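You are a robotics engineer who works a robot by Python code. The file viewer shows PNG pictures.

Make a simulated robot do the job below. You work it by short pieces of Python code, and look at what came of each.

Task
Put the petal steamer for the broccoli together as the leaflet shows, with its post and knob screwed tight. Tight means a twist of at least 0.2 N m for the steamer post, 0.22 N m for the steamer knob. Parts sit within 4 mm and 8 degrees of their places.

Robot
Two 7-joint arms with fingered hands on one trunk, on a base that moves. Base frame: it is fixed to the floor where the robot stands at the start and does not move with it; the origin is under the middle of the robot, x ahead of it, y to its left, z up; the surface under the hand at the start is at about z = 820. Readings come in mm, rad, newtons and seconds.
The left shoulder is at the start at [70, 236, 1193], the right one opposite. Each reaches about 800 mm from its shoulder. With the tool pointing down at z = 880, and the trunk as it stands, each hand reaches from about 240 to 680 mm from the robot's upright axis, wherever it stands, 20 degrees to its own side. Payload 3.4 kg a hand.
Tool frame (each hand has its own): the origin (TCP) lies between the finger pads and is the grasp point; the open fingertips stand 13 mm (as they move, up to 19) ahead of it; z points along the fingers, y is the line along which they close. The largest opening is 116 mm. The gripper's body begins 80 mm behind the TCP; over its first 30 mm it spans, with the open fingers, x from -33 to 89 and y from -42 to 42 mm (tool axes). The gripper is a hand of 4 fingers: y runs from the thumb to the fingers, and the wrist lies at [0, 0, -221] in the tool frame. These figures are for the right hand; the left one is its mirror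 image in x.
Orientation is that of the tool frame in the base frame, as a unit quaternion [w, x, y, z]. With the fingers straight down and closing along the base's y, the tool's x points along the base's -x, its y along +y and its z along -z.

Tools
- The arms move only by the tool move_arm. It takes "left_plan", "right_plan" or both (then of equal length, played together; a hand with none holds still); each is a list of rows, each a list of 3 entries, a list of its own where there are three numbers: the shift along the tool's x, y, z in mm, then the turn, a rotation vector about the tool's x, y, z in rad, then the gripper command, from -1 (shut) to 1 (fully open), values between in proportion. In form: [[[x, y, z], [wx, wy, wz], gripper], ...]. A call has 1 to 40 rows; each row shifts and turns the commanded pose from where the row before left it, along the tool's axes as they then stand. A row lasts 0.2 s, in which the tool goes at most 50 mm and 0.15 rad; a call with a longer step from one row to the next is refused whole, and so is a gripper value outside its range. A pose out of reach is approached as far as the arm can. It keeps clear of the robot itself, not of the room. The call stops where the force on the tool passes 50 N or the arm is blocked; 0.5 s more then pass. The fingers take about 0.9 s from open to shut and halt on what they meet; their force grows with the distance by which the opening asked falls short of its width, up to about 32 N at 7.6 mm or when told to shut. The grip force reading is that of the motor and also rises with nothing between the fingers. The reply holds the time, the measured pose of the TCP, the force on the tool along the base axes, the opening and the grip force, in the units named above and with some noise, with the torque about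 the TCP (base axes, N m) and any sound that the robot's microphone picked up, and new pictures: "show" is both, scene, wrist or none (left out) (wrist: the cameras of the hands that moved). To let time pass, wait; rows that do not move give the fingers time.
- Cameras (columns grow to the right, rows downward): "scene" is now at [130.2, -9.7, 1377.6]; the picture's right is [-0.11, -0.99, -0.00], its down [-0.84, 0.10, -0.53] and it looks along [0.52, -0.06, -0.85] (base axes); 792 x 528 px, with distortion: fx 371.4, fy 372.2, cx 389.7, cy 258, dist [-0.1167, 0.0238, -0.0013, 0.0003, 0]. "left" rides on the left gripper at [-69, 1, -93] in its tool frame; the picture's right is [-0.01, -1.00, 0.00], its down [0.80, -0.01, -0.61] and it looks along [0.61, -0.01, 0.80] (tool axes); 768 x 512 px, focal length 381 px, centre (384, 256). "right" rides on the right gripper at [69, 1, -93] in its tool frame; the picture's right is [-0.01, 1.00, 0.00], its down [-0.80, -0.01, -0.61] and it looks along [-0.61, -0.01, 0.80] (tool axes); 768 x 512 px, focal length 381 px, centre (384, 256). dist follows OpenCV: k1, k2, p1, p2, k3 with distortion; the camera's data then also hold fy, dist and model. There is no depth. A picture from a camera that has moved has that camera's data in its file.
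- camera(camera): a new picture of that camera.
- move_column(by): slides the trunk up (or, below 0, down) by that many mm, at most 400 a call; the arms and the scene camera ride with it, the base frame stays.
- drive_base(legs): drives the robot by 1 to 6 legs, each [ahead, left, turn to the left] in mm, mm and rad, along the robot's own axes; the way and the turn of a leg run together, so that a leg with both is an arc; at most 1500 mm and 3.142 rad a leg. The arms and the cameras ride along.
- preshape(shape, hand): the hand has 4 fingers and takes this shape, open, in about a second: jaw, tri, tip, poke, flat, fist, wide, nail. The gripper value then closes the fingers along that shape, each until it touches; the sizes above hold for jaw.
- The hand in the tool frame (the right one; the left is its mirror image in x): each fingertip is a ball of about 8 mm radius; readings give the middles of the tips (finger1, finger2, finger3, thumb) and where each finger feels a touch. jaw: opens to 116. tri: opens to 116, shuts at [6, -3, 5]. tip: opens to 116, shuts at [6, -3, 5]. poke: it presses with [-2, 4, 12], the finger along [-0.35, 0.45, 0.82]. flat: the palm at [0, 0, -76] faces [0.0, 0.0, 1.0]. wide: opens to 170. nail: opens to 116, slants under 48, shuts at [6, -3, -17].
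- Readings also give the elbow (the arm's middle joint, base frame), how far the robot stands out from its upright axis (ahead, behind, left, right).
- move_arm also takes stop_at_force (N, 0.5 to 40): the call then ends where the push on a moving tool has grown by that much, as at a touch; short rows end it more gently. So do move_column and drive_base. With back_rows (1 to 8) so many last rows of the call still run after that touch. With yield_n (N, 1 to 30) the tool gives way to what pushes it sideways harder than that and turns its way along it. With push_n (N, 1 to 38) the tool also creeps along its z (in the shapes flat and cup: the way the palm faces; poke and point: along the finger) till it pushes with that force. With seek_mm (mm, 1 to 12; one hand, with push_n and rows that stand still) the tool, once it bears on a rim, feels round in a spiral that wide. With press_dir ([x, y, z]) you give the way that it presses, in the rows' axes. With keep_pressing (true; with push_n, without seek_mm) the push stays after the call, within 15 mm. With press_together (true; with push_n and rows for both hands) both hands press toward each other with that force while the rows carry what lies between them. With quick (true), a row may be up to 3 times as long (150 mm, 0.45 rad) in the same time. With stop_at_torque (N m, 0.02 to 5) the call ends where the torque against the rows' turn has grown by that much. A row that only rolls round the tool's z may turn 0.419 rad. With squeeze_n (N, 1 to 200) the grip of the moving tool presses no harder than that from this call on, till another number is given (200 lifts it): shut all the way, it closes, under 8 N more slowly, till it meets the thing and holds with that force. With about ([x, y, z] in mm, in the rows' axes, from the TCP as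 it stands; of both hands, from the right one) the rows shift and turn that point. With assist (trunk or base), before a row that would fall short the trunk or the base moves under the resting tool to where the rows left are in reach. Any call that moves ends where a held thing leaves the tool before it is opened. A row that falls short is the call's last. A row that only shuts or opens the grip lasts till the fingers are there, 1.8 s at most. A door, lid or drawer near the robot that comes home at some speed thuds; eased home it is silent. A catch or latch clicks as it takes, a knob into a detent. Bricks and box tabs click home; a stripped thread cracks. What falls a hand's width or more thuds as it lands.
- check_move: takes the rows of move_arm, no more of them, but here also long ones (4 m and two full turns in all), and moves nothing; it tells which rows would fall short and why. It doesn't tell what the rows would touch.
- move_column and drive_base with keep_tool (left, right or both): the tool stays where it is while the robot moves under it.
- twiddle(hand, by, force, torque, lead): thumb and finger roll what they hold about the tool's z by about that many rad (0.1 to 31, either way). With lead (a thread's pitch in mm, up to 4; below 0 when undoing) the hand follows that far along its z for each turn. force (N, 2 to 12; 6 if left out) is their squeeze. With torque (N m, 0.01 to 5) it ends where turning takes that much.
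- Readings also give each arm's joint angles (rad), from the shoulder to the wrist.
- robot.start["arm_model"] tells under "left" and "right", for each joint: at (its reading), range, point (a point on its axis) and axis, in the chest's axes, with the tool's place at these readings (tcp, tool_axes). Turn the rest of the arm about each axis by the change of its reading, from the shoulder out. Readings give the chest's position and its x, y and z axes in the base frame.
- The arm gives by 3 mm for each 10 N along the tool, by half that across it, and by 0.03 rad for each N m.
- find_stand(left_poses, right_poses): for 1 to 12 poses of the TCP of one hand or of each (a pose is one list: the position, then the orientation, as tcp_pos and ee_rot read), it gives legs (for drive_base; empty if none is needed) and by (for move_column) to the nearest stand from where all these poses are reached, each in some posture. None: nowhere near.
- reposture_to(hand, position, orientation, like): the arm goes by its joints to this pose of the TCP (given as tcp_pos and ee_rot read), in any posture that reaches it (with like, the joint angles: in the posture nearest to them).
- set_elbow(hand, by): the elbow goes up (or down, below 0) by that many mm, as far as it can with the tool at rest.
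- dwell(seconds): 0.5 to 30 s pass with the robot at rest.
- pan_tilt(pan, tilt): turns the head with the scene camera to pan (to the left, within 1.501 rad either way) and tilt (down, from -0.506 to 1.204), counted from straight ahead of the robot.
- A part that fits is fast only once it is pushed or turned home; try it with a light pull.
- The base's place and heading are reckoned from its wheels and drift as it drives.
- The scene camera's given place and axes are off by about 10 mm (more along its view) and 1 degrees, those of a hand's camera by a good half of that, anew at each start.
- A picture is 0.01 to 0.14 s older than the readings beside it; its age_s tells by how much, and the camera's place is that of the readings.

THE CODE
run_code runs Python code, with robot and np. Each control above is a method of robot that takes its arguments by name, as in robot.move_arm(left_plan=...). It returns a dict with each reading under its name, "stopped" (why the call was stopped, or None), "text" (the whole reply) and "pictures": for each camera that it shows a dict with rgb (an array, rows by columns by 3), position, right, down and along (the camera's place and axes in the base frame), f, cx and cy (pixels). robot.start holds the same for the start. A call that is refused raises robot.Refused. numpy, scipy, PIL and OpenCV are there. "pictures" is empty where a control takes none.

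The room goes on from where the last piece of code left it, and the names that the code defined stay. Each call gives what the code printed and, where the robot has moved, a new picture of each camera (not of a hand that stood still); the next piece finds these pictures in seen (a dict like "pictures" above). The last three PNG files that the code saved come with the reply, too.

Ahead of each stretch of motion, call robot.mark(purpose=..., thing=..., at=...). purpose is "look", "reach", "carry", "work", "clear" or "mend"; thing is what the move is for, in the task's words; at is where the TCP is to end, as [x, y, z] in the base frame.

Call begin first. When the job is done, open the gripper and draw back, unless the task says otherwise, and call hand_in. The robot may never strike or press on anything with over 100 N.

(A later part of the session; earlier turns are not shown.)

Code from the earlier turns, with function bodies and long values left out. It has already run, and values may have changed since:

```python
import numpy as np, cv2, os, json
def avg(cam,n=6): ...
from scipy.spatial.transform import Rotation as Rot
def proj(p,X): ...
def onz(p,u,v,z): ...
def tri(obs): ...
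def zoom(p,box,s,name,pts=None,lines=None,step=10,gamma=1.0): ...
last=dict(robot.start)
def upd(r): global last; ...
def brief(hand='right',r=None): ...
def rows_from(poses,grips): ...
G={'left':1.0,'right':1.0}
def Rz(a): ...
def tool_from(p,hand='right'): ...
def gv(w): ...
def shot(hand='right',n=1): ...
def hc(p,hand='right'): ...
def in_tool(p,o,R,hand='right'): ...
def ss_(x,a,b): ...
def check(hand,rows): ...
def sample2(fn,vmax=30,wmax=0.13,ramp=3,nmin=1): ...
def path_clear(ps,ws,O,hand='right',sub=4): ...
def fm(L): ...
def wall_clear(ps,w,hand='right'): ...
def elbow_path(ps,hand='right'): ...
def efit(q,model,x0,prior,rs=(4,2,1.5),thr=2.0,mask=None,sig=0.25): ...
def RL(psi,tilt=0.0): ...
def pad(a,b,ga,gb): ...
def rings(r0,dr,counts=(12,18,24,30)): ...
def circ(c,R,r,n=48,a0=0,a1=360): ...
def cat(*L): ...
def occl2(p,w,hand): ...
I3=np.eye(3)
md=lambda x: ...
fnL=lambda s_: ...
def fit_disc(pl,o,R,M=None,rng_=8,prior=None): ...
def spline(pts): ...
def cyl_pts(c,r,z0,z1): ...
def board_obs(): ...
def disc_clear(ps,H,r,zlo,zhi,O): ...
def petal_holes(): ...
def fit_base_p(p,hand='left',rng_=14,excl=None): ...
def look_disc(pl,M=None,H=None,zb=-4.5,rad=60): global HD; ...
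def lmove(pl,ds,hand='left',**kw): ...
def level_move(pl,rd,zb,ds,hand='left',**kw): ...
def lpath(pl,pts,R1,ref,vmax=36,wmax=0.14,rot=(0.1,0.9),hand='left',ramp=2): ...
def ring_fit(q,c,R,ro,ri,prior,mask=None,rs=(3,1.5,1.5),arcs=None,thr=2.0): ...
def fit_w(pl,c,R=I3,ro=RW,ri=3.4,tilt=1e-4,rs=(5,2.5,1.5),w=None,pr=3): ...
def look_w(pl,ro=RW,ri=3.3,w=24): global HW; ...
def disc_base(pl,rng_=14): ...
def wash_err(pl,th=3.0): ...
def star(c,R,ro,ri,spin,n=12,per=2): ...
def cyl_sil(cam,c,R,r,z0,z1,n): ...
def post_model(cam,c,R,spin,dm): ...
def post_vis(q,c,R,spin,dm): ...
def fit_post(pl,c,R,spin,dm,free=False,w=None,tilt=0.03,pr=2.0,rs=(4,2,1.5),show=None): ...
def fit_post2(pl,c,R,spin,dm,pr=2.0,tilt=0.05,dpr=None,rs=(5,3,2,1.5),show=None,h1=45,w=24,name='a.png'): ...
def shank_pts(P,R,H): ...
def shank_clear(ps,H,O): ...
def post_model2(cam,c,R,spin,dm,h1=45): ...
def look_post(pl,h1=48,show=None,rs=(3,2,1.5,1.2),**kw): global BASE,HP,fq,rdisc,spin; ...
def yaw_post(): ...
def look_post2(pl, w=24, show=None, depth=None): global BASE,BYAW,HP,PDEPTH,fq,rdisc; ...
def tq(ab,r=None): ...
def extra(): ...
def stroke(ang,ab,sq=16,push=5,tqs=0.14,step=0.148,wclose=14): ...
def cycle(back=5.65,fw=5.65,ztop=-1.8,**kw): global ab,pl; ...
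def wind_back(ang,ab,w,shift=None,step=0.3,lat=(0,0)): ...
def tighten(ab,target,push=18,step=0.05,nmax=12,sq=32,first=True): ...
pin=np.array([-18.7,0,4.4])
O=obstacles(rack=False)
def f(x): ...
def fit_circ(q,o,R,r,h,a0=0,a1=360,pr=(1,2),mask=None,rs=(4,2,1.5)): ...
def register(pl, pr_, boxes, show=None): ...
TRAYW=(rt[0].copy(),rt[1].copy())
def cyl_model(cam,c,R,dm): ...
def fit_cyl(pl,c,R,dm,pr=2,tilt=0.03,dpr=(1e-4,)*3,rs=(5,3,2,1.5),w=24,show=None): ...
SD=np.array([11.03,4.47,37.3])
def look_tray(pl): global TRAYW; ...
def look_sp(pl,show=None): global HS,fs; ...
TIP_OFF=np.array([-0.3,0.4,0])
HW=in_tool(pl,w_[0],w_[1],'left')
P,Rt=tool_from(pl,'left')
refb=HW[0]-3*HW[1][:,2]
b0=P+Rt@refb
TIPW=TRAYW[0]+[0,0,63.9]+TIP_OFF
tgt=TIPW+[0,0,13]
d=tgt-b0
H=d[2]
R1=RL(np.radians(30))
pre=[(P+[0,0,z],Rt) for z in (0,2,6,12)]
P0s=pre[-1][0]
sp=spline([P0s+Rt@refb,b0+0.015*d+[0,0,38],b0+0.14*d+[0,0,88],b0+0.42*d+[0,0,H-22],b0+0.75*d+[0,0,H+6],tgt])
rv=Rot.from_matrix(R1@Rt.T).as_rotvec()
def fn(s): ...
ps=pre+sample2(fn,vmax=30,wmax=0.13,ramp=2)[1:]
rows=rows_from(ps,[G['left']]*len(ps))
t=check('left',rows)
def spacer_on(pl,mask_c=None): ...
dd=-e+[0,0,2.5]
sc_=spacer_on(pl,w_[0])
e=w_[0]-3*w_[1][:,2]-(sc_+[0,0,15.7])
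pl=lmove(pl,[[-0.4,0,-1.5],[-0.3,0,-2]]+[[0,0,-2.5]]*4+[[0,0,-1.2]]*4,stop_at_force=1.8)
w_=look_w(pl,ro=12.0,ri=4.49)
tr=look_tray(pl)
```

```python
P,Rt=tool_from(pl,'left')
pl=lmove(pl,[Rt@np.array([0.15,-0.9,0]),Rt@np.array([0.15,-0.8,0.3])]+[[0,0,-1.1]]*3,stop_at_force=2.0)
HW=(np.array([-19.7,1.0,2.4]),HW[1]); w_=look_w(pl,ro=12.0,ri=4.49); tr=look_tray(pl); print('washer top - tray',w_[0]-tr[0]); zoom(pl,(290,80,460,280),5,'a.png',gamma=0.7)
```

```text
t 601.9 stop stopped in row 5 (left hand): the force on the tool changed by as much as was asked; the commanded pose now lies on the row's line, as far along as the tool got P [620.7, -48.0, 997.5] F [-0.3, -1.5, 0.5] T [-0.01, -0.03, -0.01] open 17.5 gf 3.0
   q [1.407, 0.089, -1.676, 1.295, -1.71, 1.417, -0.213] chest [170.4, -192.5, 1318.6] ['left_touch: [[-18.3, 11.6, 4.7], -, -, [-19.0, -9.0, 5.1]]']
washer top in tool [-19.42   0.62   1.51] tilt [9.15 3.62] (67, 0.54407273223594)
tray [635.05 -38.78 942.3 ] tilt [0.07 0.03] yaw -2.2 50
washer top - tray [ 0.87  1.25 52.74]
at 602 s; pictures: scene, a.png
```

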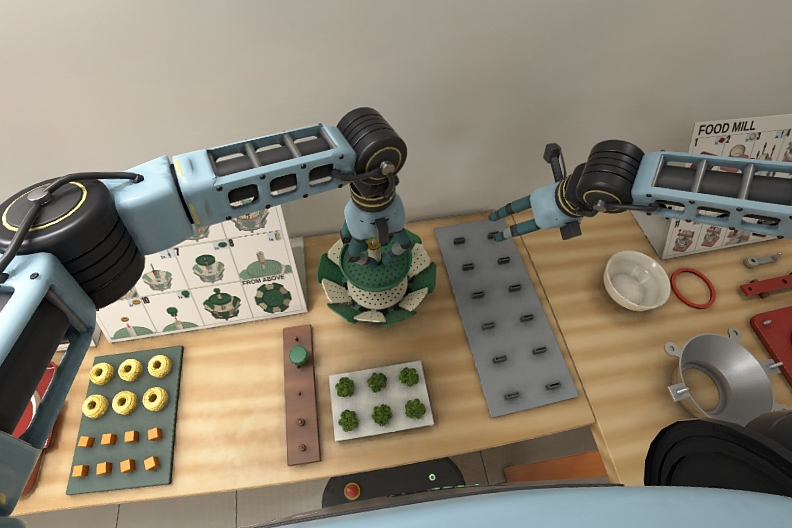

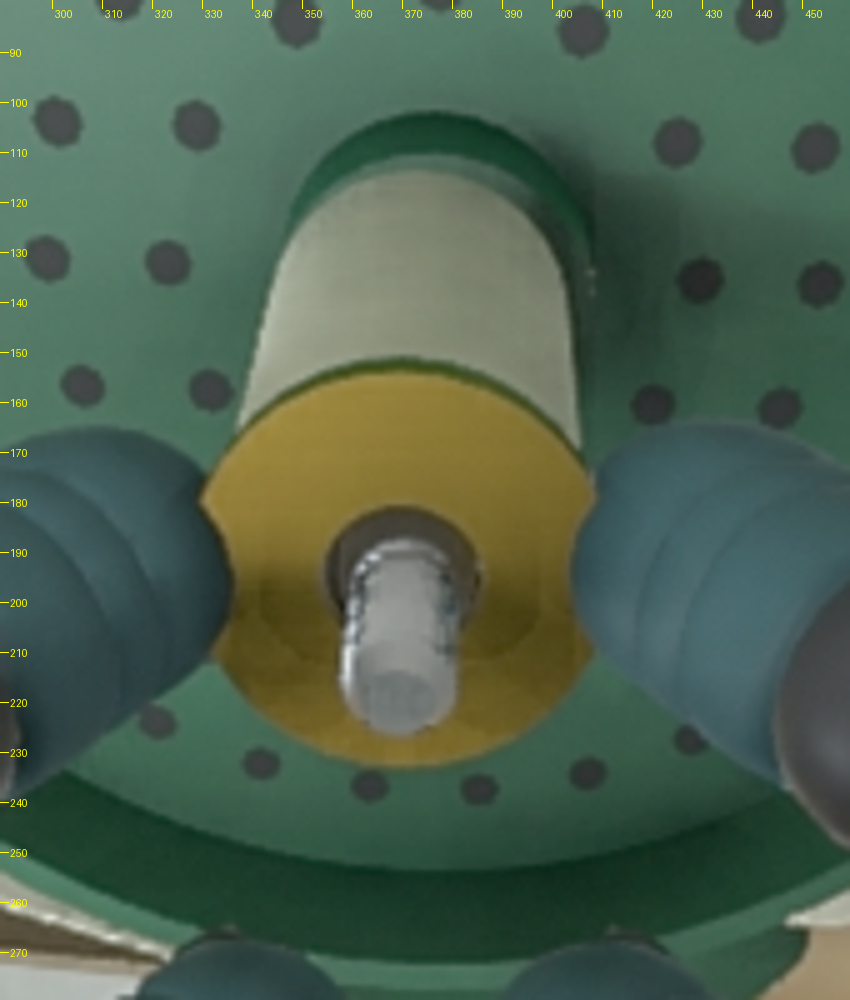

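```python
G['left']=gv(38); robot.mark(purpose='clear',thing='yellow washer',at=last['left_tcp_pos'])
upd(robot.move_arm(left_plan=[[[0,0,0],[0,0,0],G['left']]])); brief('left'); pl=shot('left',4); tr=look_tray(pl)
w_=fit_w(pl,tr[0]+[0,0.6,51.5],ro=12.0,ri=4.49,rs=(4,2,1.5),w=38,tilt=0.05,pr=1.5); print(w_[0]-tr[0],np.degrees(w_[1][:2,2]),w_[4:6]); zoom(pl,(290,80,460,280),5,'a.png',gamma=0.7,pts=proj(hc(pl,'left'),w_[6]))
zoom(pl,(80,130,200,260),7,'b.png',gamma=0.7)
sc=avg('scene',4); zoom(sc,(275,325,325,385),14,'c.png',gamma=0.7,step=5)
```

```text
t 603.1 stop None P [617.7, -47.0, 997.4] F [-0.5, -0.5, 0.4] T [0.01, 0.0, -0.01] open 37.5 gf 0.1
   q [1.405, 0.091, -1.676, 1.299, -1.71, 1.417, -0.209] chest [170.7, -192.4, 1318.6] []
tray [635.86 -37.38 943.37] tilt [-0.02  0.15] yaw -2.1 56
[ 0.5   1.07 52.3 ] [5.02 2.8 ] (82, 0.6034437535486104)
at 603 s; pictures: scene, left, a.png, b.png, c.png
```

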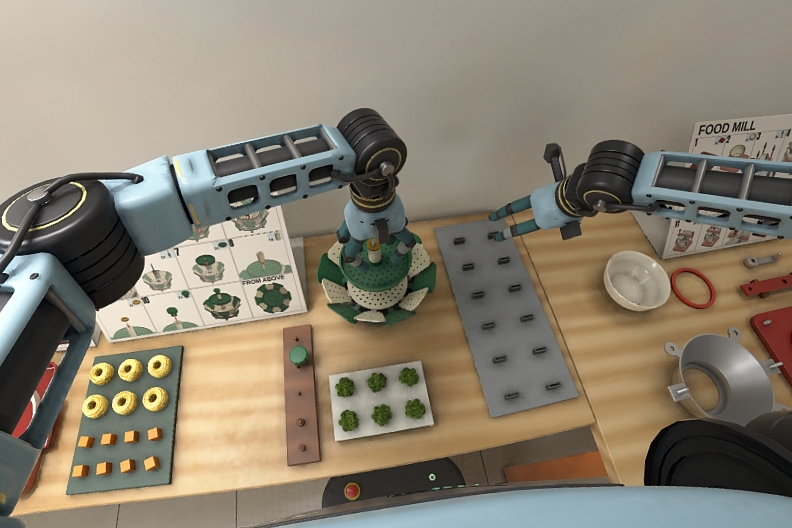

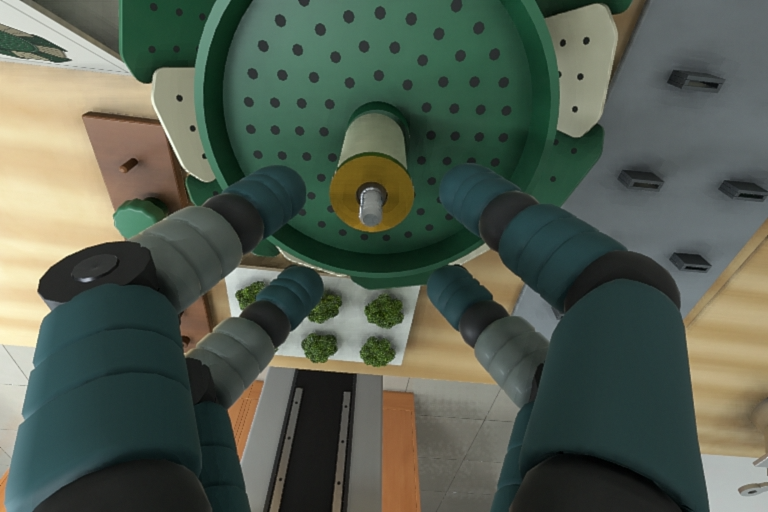

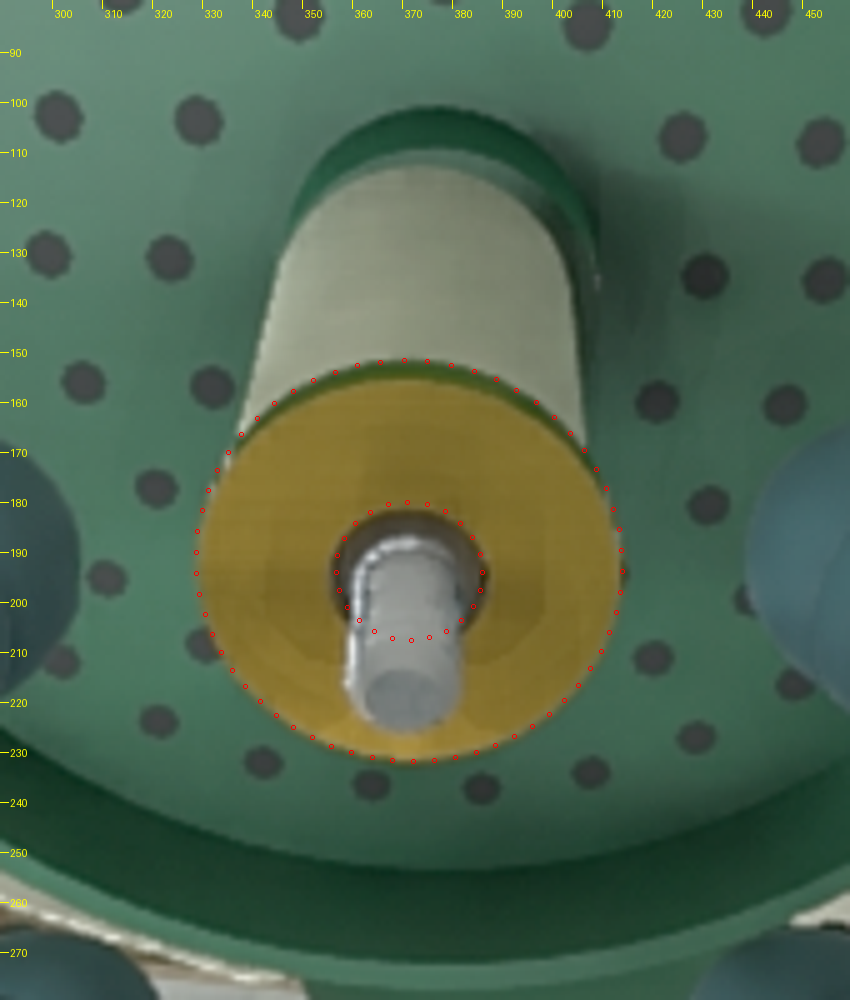

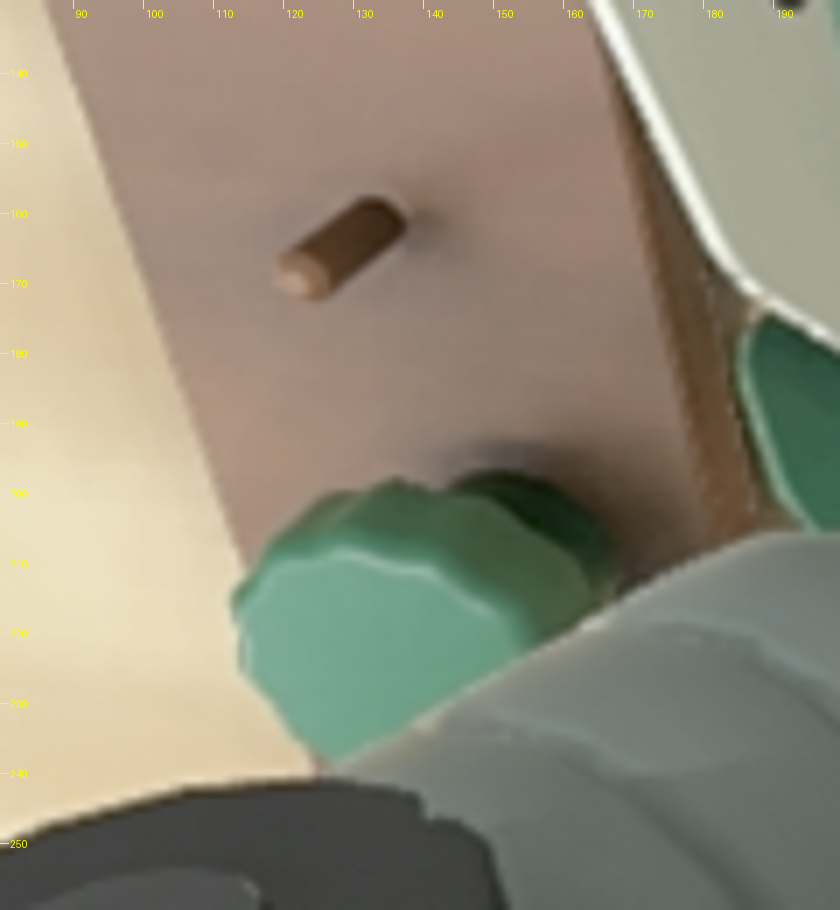

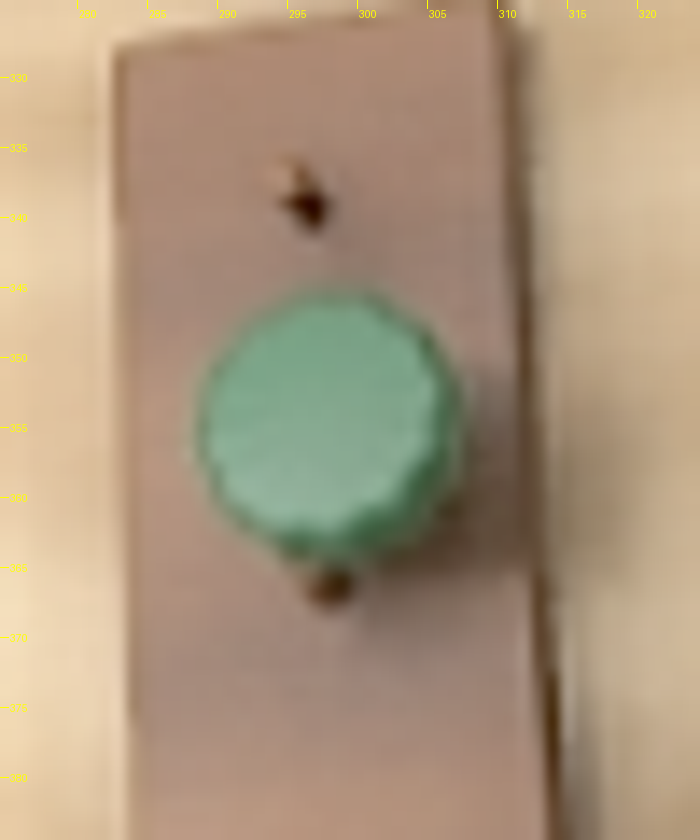

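```python
pl_k0=pl; P,Rt=tool_from(pl,'left'); p0=P+Rt@pin; R1=RL(np.radians(105)); kw_=np.array([461.8,66.4,854.5]); O.pop('knob',None)
O['knob']=np.concatenate([circ(kw_-[0,0,z],I3,19,24)[0] for z in (0,6,12)])
O['pegs']=np.concatenate([circ(np.array([x,y,z]),I3,r,10)[0] for x,y,r,zz in ((401,44,3.5,(835,843,850)),(494,87,3,(835,848))) for z in zz])
end=kw_+[0,0,30]+R1@(pin*[1,1,0]); d=end-p0; d[2]=0; up=TIPW[2]+19-p0[2]
psm=lpath(pl,[p0+[0,0,14],p0+0.05*d+[0,0,up-3],p0+0.25*d+[0,0,up],p0+0.6*d+[0,0,up-25],p0+0.9*d+[0,0,-55],end],R1,pin,vmax=34,ramp=2,wmax=0.145,rot=(0.08,0.95))
ws=[38]*3+[52]*len(psm); print(fm(path_clear(psm,ws,O,'left'))); rows=rows_from(psm,[gv(w) for w in ws]); t=check('left',rows); print(len(rows),t[:60],elbow_path(psm,'left')[0])
if 'short' not in t and path_clear(psm,ws,O,'left')[0][0]>4:
    G['left']=gv(52); robot.mark(purpose='reach',thing='steamer knob',at=psm[-1][0].tolist())
    upd(robot.move_arm(left_plan=rows)); brief('left'); shot('left'); pl=shot('left',4); zoom(pl,(290,100,460,280),6,'a.png',gamma=0.7)
```

```text
[(6.8, 'spacer', 'f1.tip', 0.0), (6.9, 'post', 'th.nail', 2.5), (26.0, 'pegs', 'th.nail', 14.0), (26.3, 'knob', 'f2.tip', 14.0), (29.0, 'tray', 'f3.nail', 0.0)]
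14 every row is in reach
left fingertips at the last pose, as n [ 1.17  0.71 -1.8   1.9  -2.04  1.23  1.19]
t 606.6 stop None P [460.4, 64.3, 889.7] F [-0.3, -0.9, -0.6] T [-0.05, -0.01, 0.05] open 51.5 gf 0.1
   q [1.15, 0.705, -1.782, 1.911, -2.056, 1.25, 1.19] chest [168.9, -191.0, 1318.0] []
at 607 s; pictures: scene, left, a.png
```

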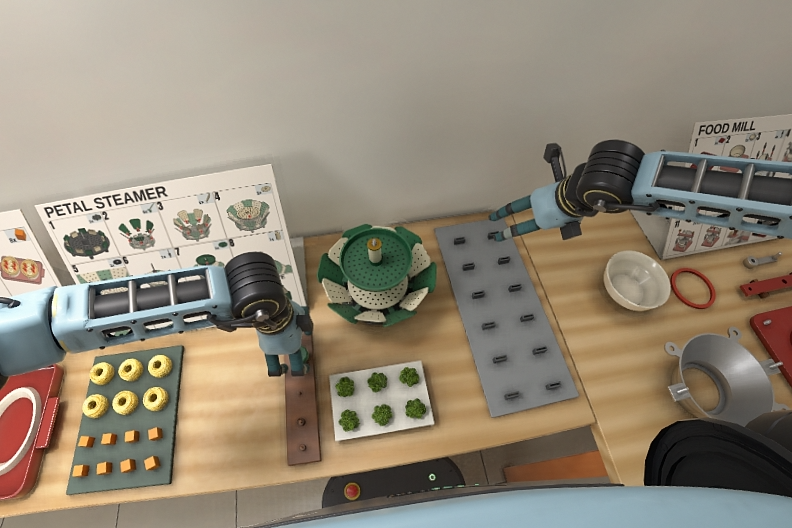

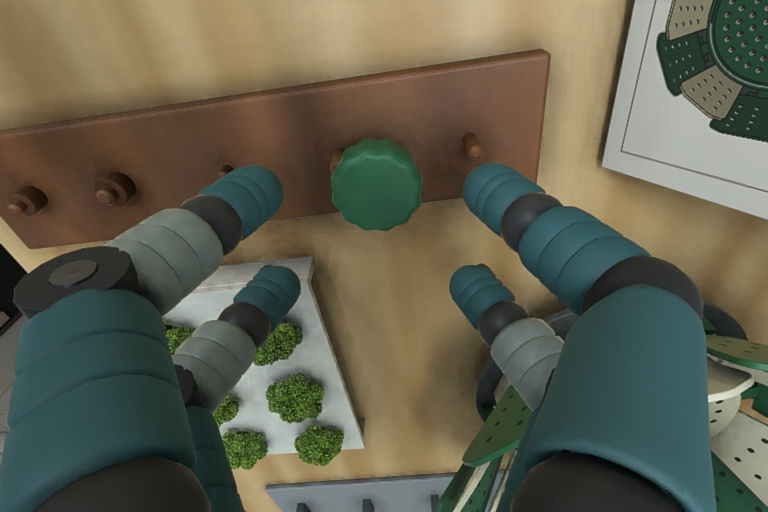

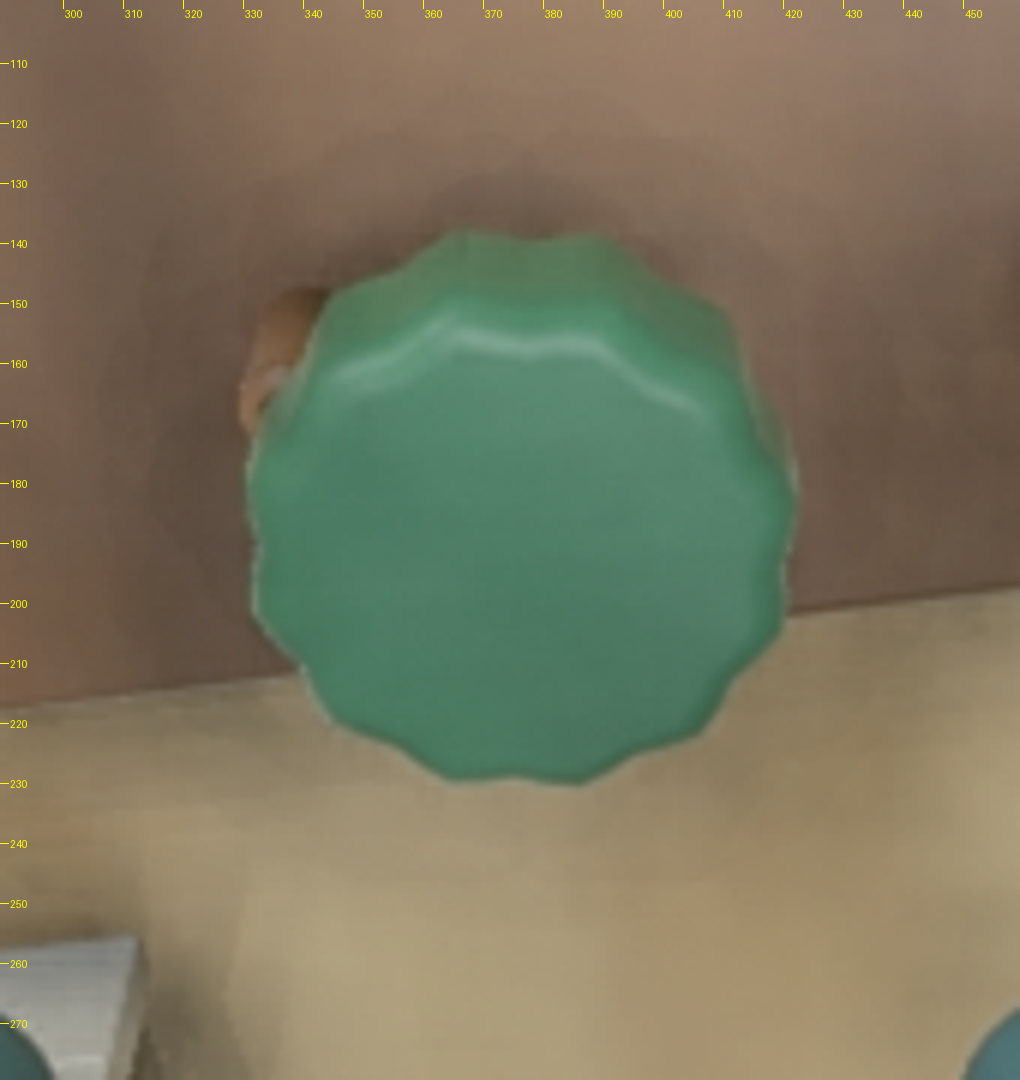

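```python
def knob_model(cam,c,R,spin,dm,neck=False,sel=None):
    ro,ri,Lh,rn,Lt=dm; ax=R[:,2]; v=R.T@(cam-c); az=np.degrees(np.arctan2(v[1],v[0]))
    parts=[star(c-1.2*ax,R,ro-0.3,ri-0.3,spin,per=3),star(c-Lh*ax,R,ro,ri,spin,per=3)]
    if neck: parts.append(circ(c-Lt*ax,R,rn,15,az-60,az+60))
    X,D=cat(*parts)
    if sel is None:
        vv=v[:2]/np.linalg.norm(v[:2]); x=(X-c)@R; cs=(x[:,:2]@vv)/np.linalg.norm(x[:,:2],axis=1); sel=np.ones(len(X),bool); sel[:72]=cs[:72]<0.05; sel[72:144]=cs[72:144]>0.55
        return sel
    return X[sel],D[sel]
def fit_knob(pl,c,R,spin,dm,pr=2,tilt=0.003,dpr=(1e-4,)*5,rs=(5,3,2,1.5),w=52,neck=False,show=None,name='a.png',s=5):
    q=hc(pl,'left'); mk=occl2(pl,w,'left'); sel=knob_model(q['position'],c,R,spin,dm,neck)
    md=lambda x:knob_model(q['position'],c+x[:3],Rot.from_rotvec([x[3],x[4],0]).as_matrix()@R,spin+x[5],dm+x[6:],neck,sel)
    x,n_,rms,uv=efit(q,md,np.zeros(11),np.r_[np.broadcast_to(pr,3),tilt,tilt,0.1,dpr],rs=rs,mask=mk,thr=1.5)
    if show: zoom(pl,show,s,name,gamma=0.7,pts=proj(q,md(x)[0]))
    return c+x[:3],Rot.from_rotvec([x[3],x[4],0]).as_matrix()@R,spin+x[5],dm+x[6:],n_,rms
q=hc(pl,'left'); q0=hc(pl_k0,'left')
X,er=tri([(q,376,190),(q0,134.5,224)]); print(X,er)
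for z in (853,856,859):
    c=onz(q,376,190,z); sp0=np.arctan2(*(onz(q,365,229.5,z-1)-c)[1::-1])
    fk=fit_knob(pl,c,I3,sp0,np.array([18,16.8,12,10,z-831.4]),pr=[2,2,0.01],dpr=(1,1,3,1e-4,1e-4)); 
    f0=fit_knob(pl_k0,fk[0],I3,fk[2],fk[3],pr=[3,3,0.01],dpr=(1e-4,1e-4,1e-4,2,1e-4),w=38,neck=True); print(z,fk[0].round(1),fk[3].round(2),fk[4:],'| side',(f0[0]-fk[0]).round(1),f0[3][3].round(1),f0[4:])
```

```text
[460.67  69.99 856.16] [1.16, 1.16]
853 [460.8  65.5 853. ] [18.25 17.08 11.74 10.   21.6 ] (60, 0.2760018417752692) | side [-3.5  4.7 -0. ] 15.2 (42, 0.722566317628011)
856 [460.5  67.1 856. ] [17.84 16.7  11.48 10.   24.6 ] (60, 0.2792996819030674) | side [-0.5  1.9  0. ] 12.2 (44, 0.36984831564607884)
859 [460.1  68.7 859. ] [17.49 16.42 20.17 10.   27.6 ] (55, 0.5572276727556625) | side [ 1.6  2.5 -0. ] 8.6 (17, 0.8304640379761498)
at 607 s; pictures: none, as the robot has not moved
```

```python
for z in (856.5,857.5,858.5):
    c=onz(q,376,190,z-0.5)+[0,0,0.5]; sc0=(q['position'][2]-z)/(q['position'][2]-856)
    fk=fit_knob(pl,c,I3,fk[2] if False else sp0,np.array([17.84*sc0,16.7*sc0,11.5*sc0,11,z-831.4]),pr=[2,2,0.01],dpr=(.5,.5,.7,1e-4,1e-4),rs=(3,2,1.5),show=(310,120,440,250) if z==857.5 else None,s=6)
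    f0=fit_knob(pl_k0,fk[0]+[0,1,0],I3,fk[2],fk[3],pr=[3,3,0.01],dpr=(1e-4,1e-4,1e-4,2,1e-4),w=38,neck=True,rs=(3,2,1.5),show=(100,180,180,250) if z==857.5 else None,name='b.png',s=10); print(z,fk[0].round(1),fk[3].round(2),fk[4:],'| side',(f0[0]-fk[0]).round(1),f0[3][3].round(1),f0[4:])
    if z==857.5: FK=fk; KD=fk[3].copy(); KD[3]=f0[3][3]
print(KD,np.degrees(FK[2])%30)
```

```text
856.5 [460.4  67.4 856.5] [17.9  16.68 15.73 11.   25.1 ] (54, 0.5741828282253938) | side [0.7 1.4 0. ] 11.3 (38, 0.6874351540641392)
857.5 [460.3  68.  857.5] [17.76 16.55 15.61 11.   26.1 ] (54, 0.5805993403772349) | side [-1.9  1.7 -0. ] 12.4 (41, 0.44453938077529137)
858.5 [460.1  68.5 858.5] [17.62 16.43 15.49 11.   27.1 ] (54, 0.5806838539265191) | side [-0.8  0.8 -0. ] 10.9 (44, 0.39883364017957024)
[17.76 16.55 15.61 12.36 26.1 ] 27.669279182869687
at 607 s; pictures: a.png, b.png
```

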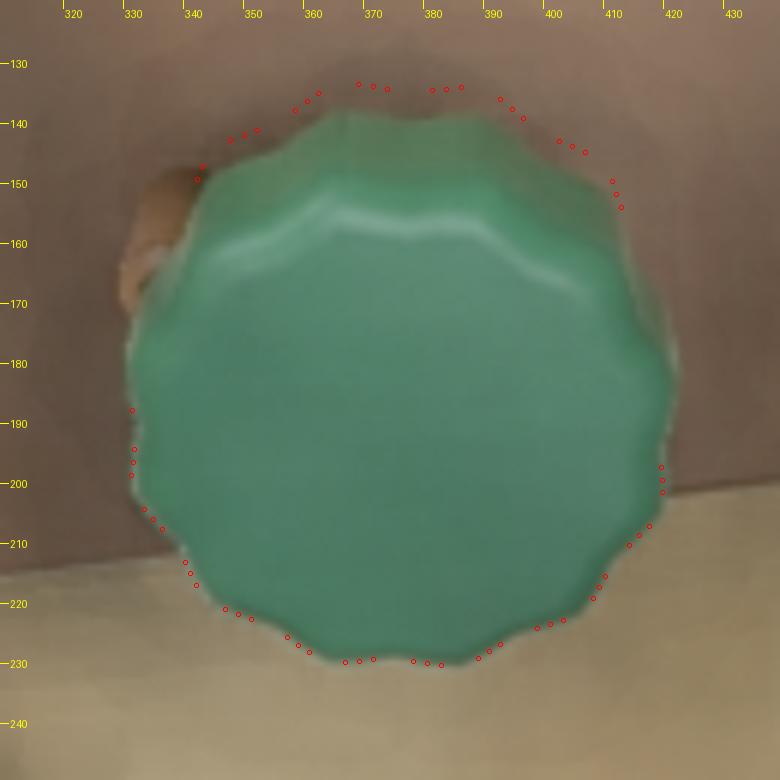

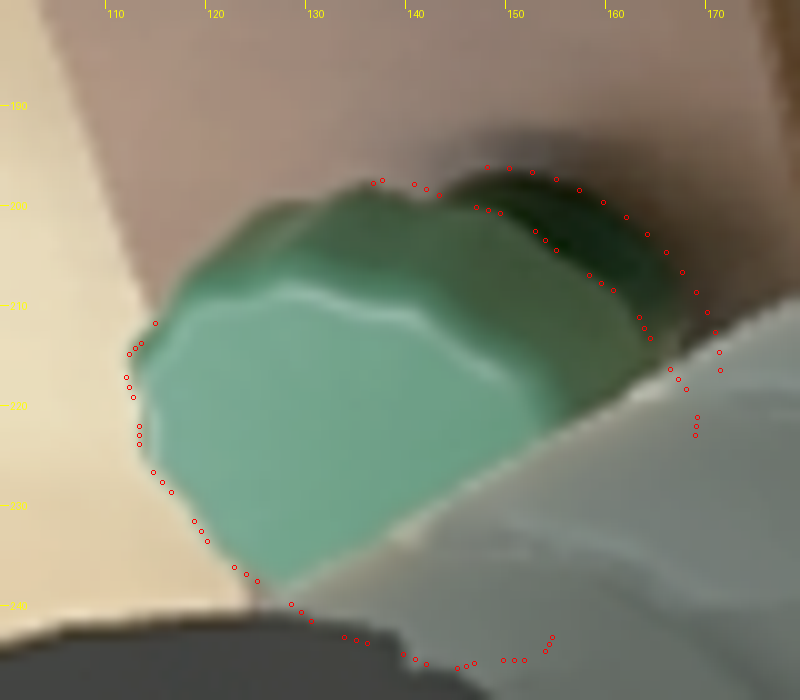

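```python
def chroma(p):
    a=p['rgb'].astype(float); c=np.clip(110+260*(a[...,1]-a[...,0])/(a[...,1]+a[...,0]+12),0,255).astype(np.uint8); p=dict(p); p['rgb']=np.dstack([c]*3); return p
pc_,pc0=chroma(pl),chroma(pl_k0)
for z in (855,856,857,858,859):
    c=onz(q,376,190,z-0.5)+[0,0,0.5]; sc0=(q['position'][2]-z)/(q['position'][2]-856)
    fk=fit_knob(pc_,c,I3,sp0,np.array([17.84*sc0,16.7*sc0,11.5*sc0,10,z-831.4]),pr=[2,2,0.01],dpr=(.5,.5,1.5,1e-4,1e-4),rs=(3,2,1.5),show=(310,120,440,250) if z==857 else None,s=6)
    f0=fit_knob(pc0,fk[0]+[0,1,0],I3,fk[2],fk[3],pr=[3,3,0.01],dpr=(1e-4,1e-4,1e-4,2,1e-4),w=38,neck=True,rs=(3,2,1.5),show=(100,180,180,250) if z==857 else None,name='b.png',s=10); print(z,fk[0].round(1),fk[3].round(2),fk[4:],'| side',(f0[0]-fk[0]).round(1),f0[3][3].round(1),f0[4:])
    if z==857: FK=fk; KD=fk[3].copy(); KD[3]=f0[3][3]
print(KD,np.degrees(FK[2])%30)
```

```text
855 [460.6  66.7 855. ] [17.86 16.69 11.51 10.   23.6 ] (60, 0.20812283173873722) | side [-1.3  2.4 -0. ] 12.2 (41, 0.5966690595117637)
856 [460.5  67.2 856. ] [17.71 16.57 11.43 10.   24.6 ] (60, 0.20779095005496837) | side [-0.2  1.6  0. ] 11.2 (43, 0.6168130599948387)
857 [460.4  67.8 857. ] [17.58 16.46 11.28 10.   25.6 ] (60, 0.2163950106984409) | side [0.9 0.7 0. ] 10.3 (44, 0.5447311256505941)
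858 [460.2  68.3 858. ] [17.44 16.32 11.24 10.   26.6 ] (60, 0.21610938260359877) | side [ 2.  -0.1  0. ] 9.4 (44, 0.4965353068529777)
859 [460.1  68.8 859. ] [17.3  16.2  11.16 10.   27.6 ] (60, 0.21604846994048305) | side [ 3.2 -1.   0. ] 8.7 (47, 0.4797458684595068)
[17.58 16.46 11.28 10.27 25.6 ] 27.7607684252509
at 607 s; pictures: a.png, b.png
```

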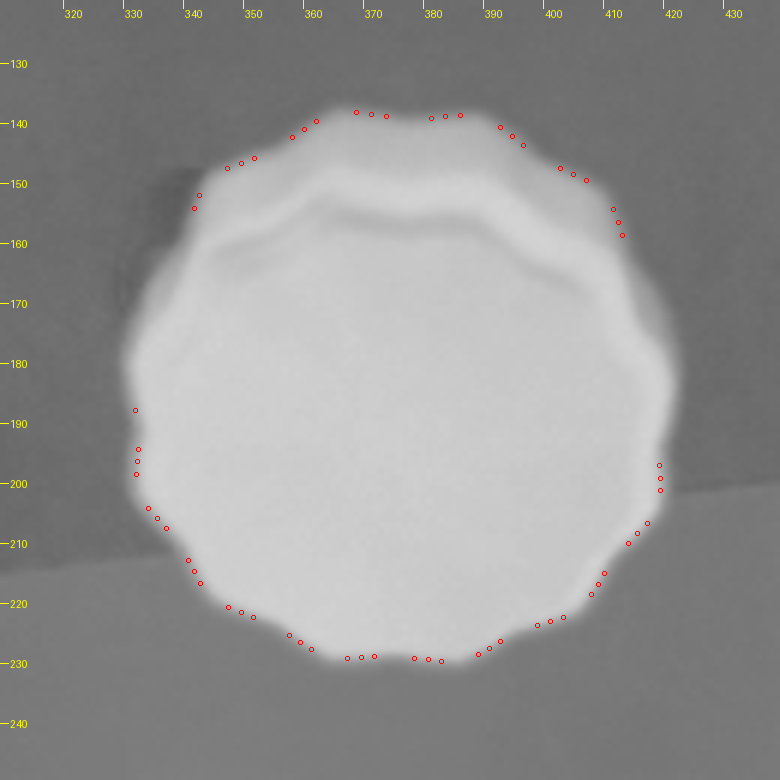

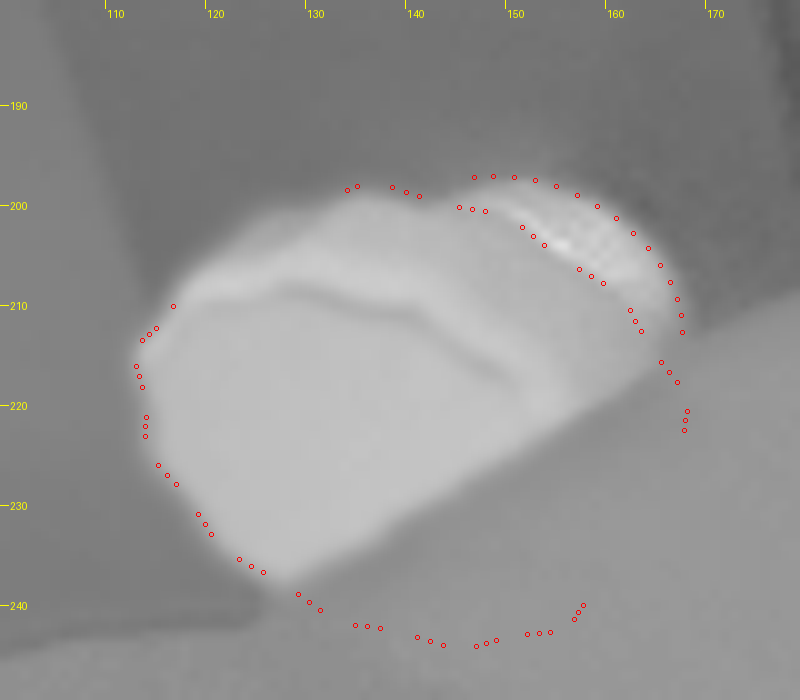

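```python
P,Rt=tool_from(pl,'left'); G['left']=gv(36); dd=FK[0]-(P+Rt@np.array([0,0,-1.0])); print(dd)
O['pegs']=np.concatenate([circ(np.r_[onz(q,u,v,831.4)[:2],z],I3,3,10)[0] for u,v in ((340,157),(470,139)) for z in (835,841,847)]); O.pop('knob')
print(fm(path_clear([(P,Rt),(P+dd,Rt)],36,O,'left')),fm(path_clear([(P+dd,Rt)]*2,16,O,'left')))
robot.mark(purpose='reach',thing='steamer knob',at=(P+dd).tolist())
pl=lmove(pl,[dd*[.5,.5,.25],dd*[.4,.4,.4],dd*[.1,.1,.25],dd*[0,0,.1]]); pl=shot('left',3)
fk=fit_knob(chroma(pl),FK[0],I3,FK[2],KD,w=36,rs=(8,5,3,2,1.5)); HK=in_tool(pl,fk[0],fk[1],'left'); print(fk[0],fk[4:],HK[0])
qq=hc(pl,'left'); zoom(pl,(280,150,470,320),5,'a.png',gamma=0.7,pts=proj(qq,knob_model(qq['position'],*fk[:4],False,knob_model(qq['position'],*fk[:4]))[0]))
```

```text
[ -0.71   3.34 -32.29]
[(2.8, 'pegs', 'th.tip', 1.0), (31.8, 'P6', 'f3.prox', 0.5), (36.4, 'broc', 'f2.mid', 0.8), (40.9, 'P5', 'f3.prox', 0.5), (58.0, 'leaf', 'th.prox', 1.0)] [(3.8, 'pegs', 'f1.tip', 0.0), (37.5, 'P6', 'f3.prox', 0.0), (37.8, 'broc', 'f2.mid', 0.0), (47.1, 'P5', 'f3.prox', 0.0), (61.7, 'leaf', 'th.prox', 0.0)]
t 607.9 stop None P [459.4, 70.7, 857.5] F [0.6, -0.8, 0.2] T [0.02, 0.01, -0.06] open 36.7 gf 0.0
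   q [1.112, 0.677, -1.826, 1.824, -2.091, 1.173, 1.171] chest [168.9, -191.0, 1321.5] []
[459.94  69.13 856.88] (57, 0.47959427256250514) [ 0.82  0.75 -1.2 ]
at 608 s; pictures: scene, left, a.png
```

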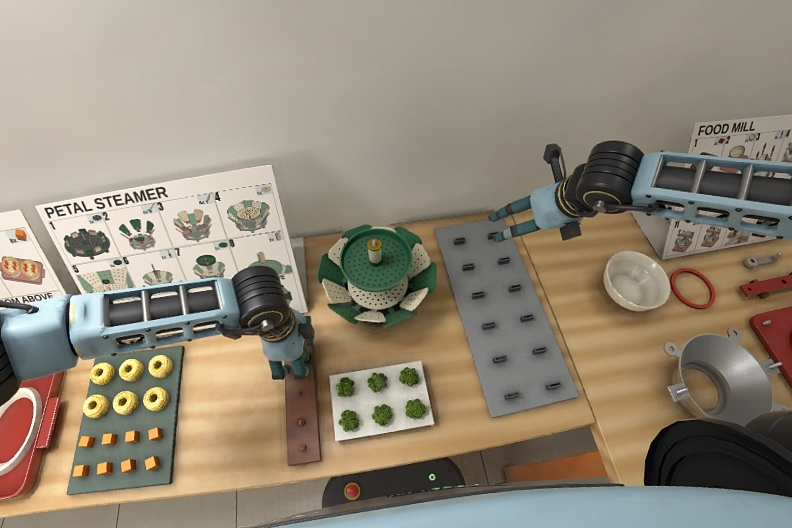

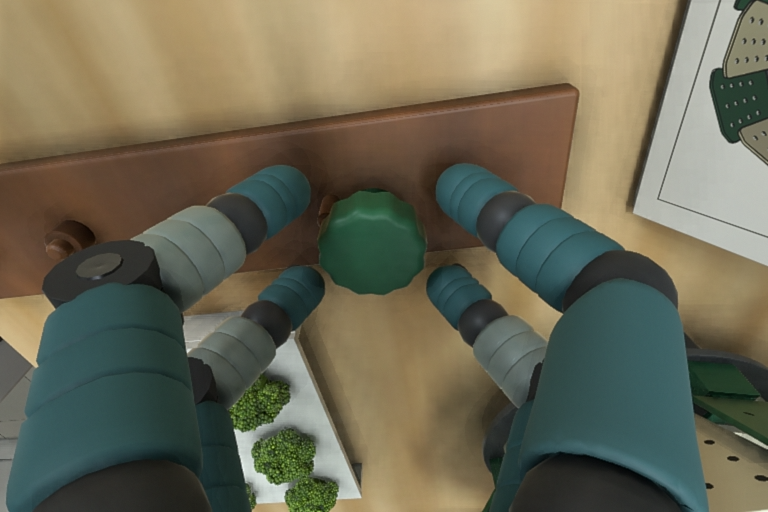

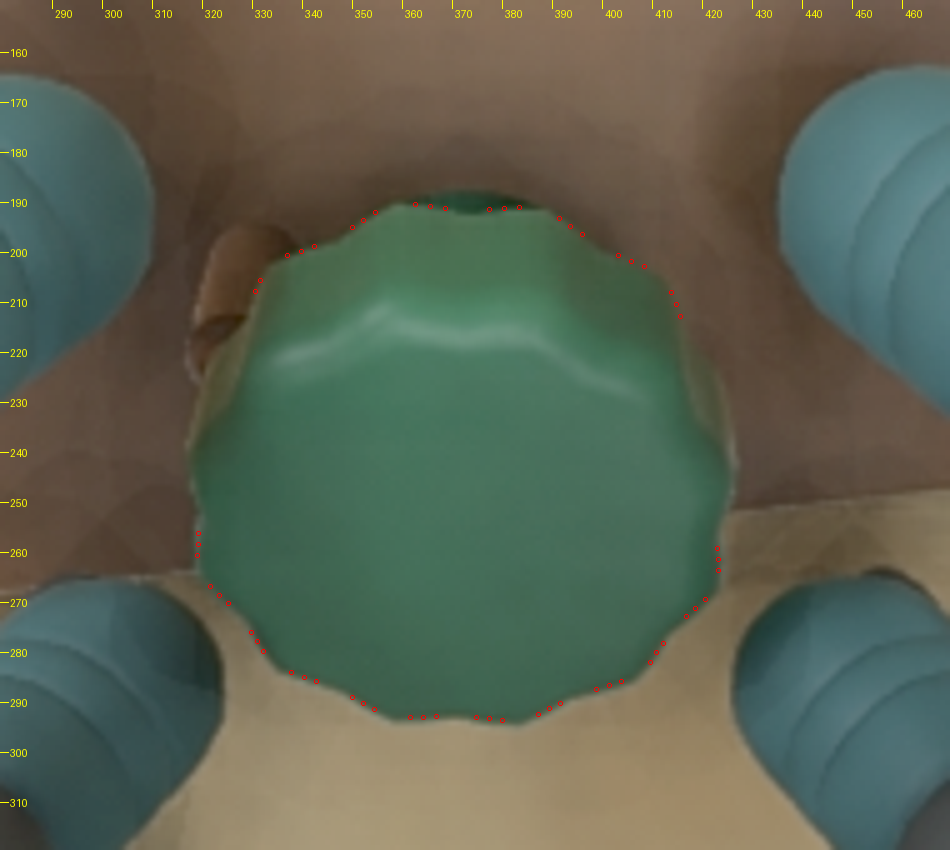

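```python
G['left']=gv(4); upd(robot.move_arm(left_plan=[[[0,0,0],[0,0,0],G['left']]],squeeze_n=10)); brief('left'); print(last['left_fingertips'])
pl=shot('left',4); fk=fit_knob(chroma(pl),fk[0],I3,fk[2],KD,w=17,tilt=0.01,rs=(5,3,2,1.5)); HK=in_tool(pl,fk[0],fk[1],'left'); print(fk[0],fk[4:],HK[0],HK[1][:,2])
qq=hc(pl,'left'); zoom(pl,(280,150,470,320),5,'a.png',gamma=0.7,pts=proj(qq,np.r_[knob_model(qq['position'],*fk[:4],True,knob_model(qq['position'],*fk[:4],True))[0]])); pl_kg=pl
```

```text
t 609.8 stop None P [459.3, 70.8, 857.4] F [-0.1, 0.5, 0.1] T [-0.02, 0.01, 0.01] open 7.7 gf 7.6
   q [1.112, 0.677, -1.826, 1.824, -2.091, 1.173, 1.171] chest [169.0, -191.0, 1321.5] ['left_touch: [[-14.0, 8.2, 3.6], [14.9, 6.6, 3.9], [13.9, -7.6, 4.7], [-15.2, -6.6, 5.1]]']
[[-18.9, 12.0, 4.4], [18.5, 7.3, 3.7], [19.7, -11.4, 3.7], [-18.6, -7.2, 2.8]]
[460.32  71.99 857.84] (16, 0.4553836481347895) [-1.74 -0.41 -2.25] [-0.01 -0.   -1.  ]
at 610 s; pictures: scene, left, a.png
```

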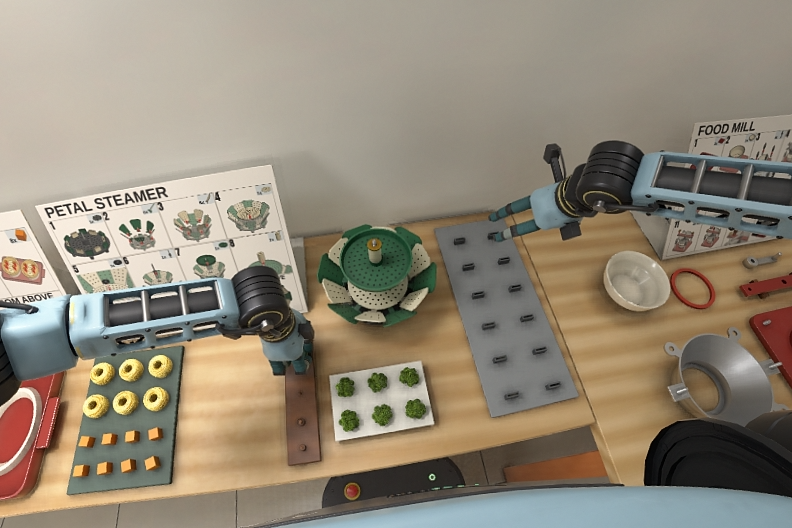

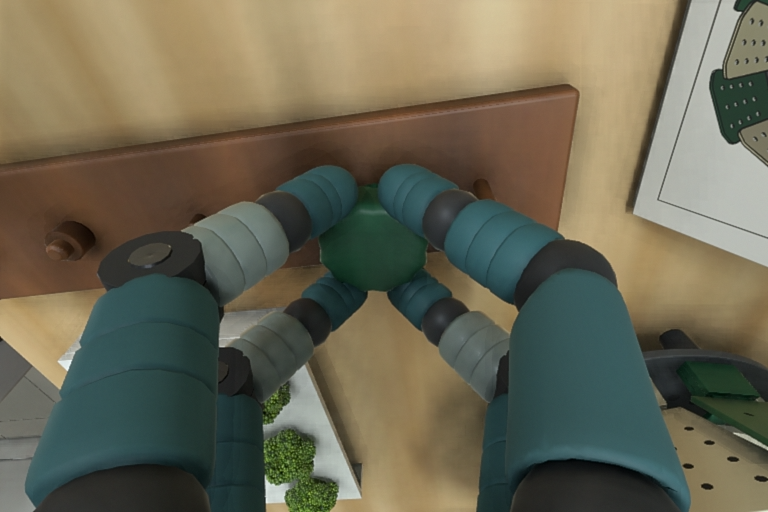

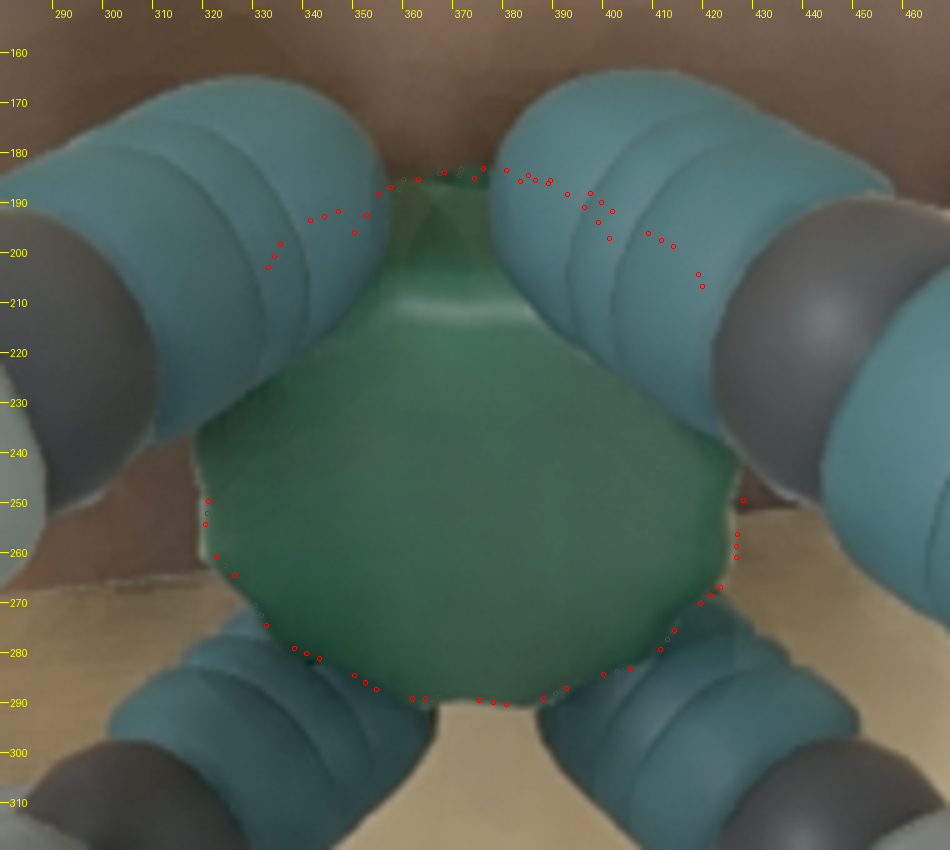

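```python
def fit_knob_h(pl,H,spin,pr=(1,1,0.3),tilt=0.003,rs=(3,2,1.5),show=True,chro=False):
    q=hc(chroma(pl) if chro else pl,'left'); P,Rt=tool_from(pl,'left'); c=P+Rt@H[0]; R=Rt@H[1]; sel=knob_model(q['position'],c,R,spin,KD); sel[:72]|=False
    mk=lambda uv:(uv[:,1]<243)&~((uv[:,0]>359)&(uv[:,0]<377))
    md=lambda x:knob_model(q['position'],c+Rt@x[:3],Rot.from_rotvec([x[3],x[4],0]).as_matrix()@R,spin+x[5],KD,False,sel)
    x,n_,rms,uv=efit(q,md,np.zeros(6),np.r_[pr,tilt,tilt,0.1],rs=rs,mask=mk,thr=1.2)
    if show: zoom(pl,(290,150,460,320),5,'a.png',gamma=0.7,pts=proj(q,md(x)[0]))
    return c+Rt@x[:3],Rot.from_rotvec([x[3],x[4],0]).as_matrix()@R,spin+x[5],n_,rms
HK=(np.array([-0.7,-0.2,-1.2]),HK[1]); P,Rt=tool_from(pl,'left'); HK=(HK[0],Rt.T@I3)
fk2=fit_knob_h(pl,HK,fk[2]); HK=in_tool(pl,fk2[0],fk2[1],'left'); kspin=fk2[2]; print(fk2[0],fk2[3:],HK[0],HK[1][:,2])
refb=HK[0]-KD[4]*HK[1][:,2]; b0=P+Rt@refb; TIPW=TRAYW[0]+[0,0.6,64.2]; tgt=TIPW+[0,0,11]; d=tgt-b0; H=d[2]; d[2]=0
R1=Rz(np.radians(95))@Rot.from_rotvec(np.cross(fk2[1][:,2],[0,0,1.])).as_matrix()@Rt
ps=lpath(pl,[b0+[0,0,16],b0+[0,0,38],b0+0.08*d+[0,0,100],b0+0.3*d+[0,0,H-15],b0+0.65*d+[0,0,H+7],tgt],R1,refb,vmax=28,ramp=3,wmax=0.145,rot=(0.13,0.95))
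O.pop('pegs'); print(disc_clear(ps,(refb,),18,0,26,O),fm(path_clear(ps,8,O,'left')),wall_clear(ps,8,'left'))
rows=rows_from(ps,[G['left']]*len(ps)); t=check('left',rows); print(len(rows),t[:100],elbow_path(ps,'left')[0])
```

```text
[459.86  71.19 857.49] (39, 0.5175095078254538) [-1.08  0.24 -1.9 ] [-0.02  0.   -1.  ]
[(12.5, 'post', 19), (26.9, 'spacer', 19), (63.5, 'P6', 5.3), (65.0, 'tray', 19), (65.2, 'broc', 3), (75.2, 'P5', 5.7)] [(24.4, 'post', 'f2.nail', 17.5), (36.1, 'spacer', 'f1.nail', 19.0), (38.6, 'P6', 'f3.prox', 1.5), (39.7, 'broc', 'f2.prox', 0.0), (48.5, 'P5', 'f3.prox', 1.8)] 106.2
Traceback (most recent call last):
  File "code361", line 14, in <module>
    rows=rows_from(ps,[G['left']]*len(ps)); t=check('left',rows); print(len(rows),t[:100],elbow_path(ps,'left')[0])
                                                                                          ~~~~~~~~~~^^^^^^^^^^^
  File "code183", line 7, in elbow_path
    q_,err=ik_step(hand,q_,P,R,cp,cR); zs.append(nt(fk(hand,q_,cp,cR,True)[2][3]).round())
           ~~~~~~~^^^^^^^^^^^^^^^^^^^
  File "code10", line 16, in ik_step
    p,r,pts,ax=fk(hand,q,cp,cR,True)
               ~~^^^^^^^^^^^^^^^^^^^
TypeError: 'tuple' object is not callable
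at 610 s; pictures: scene, a.png
```

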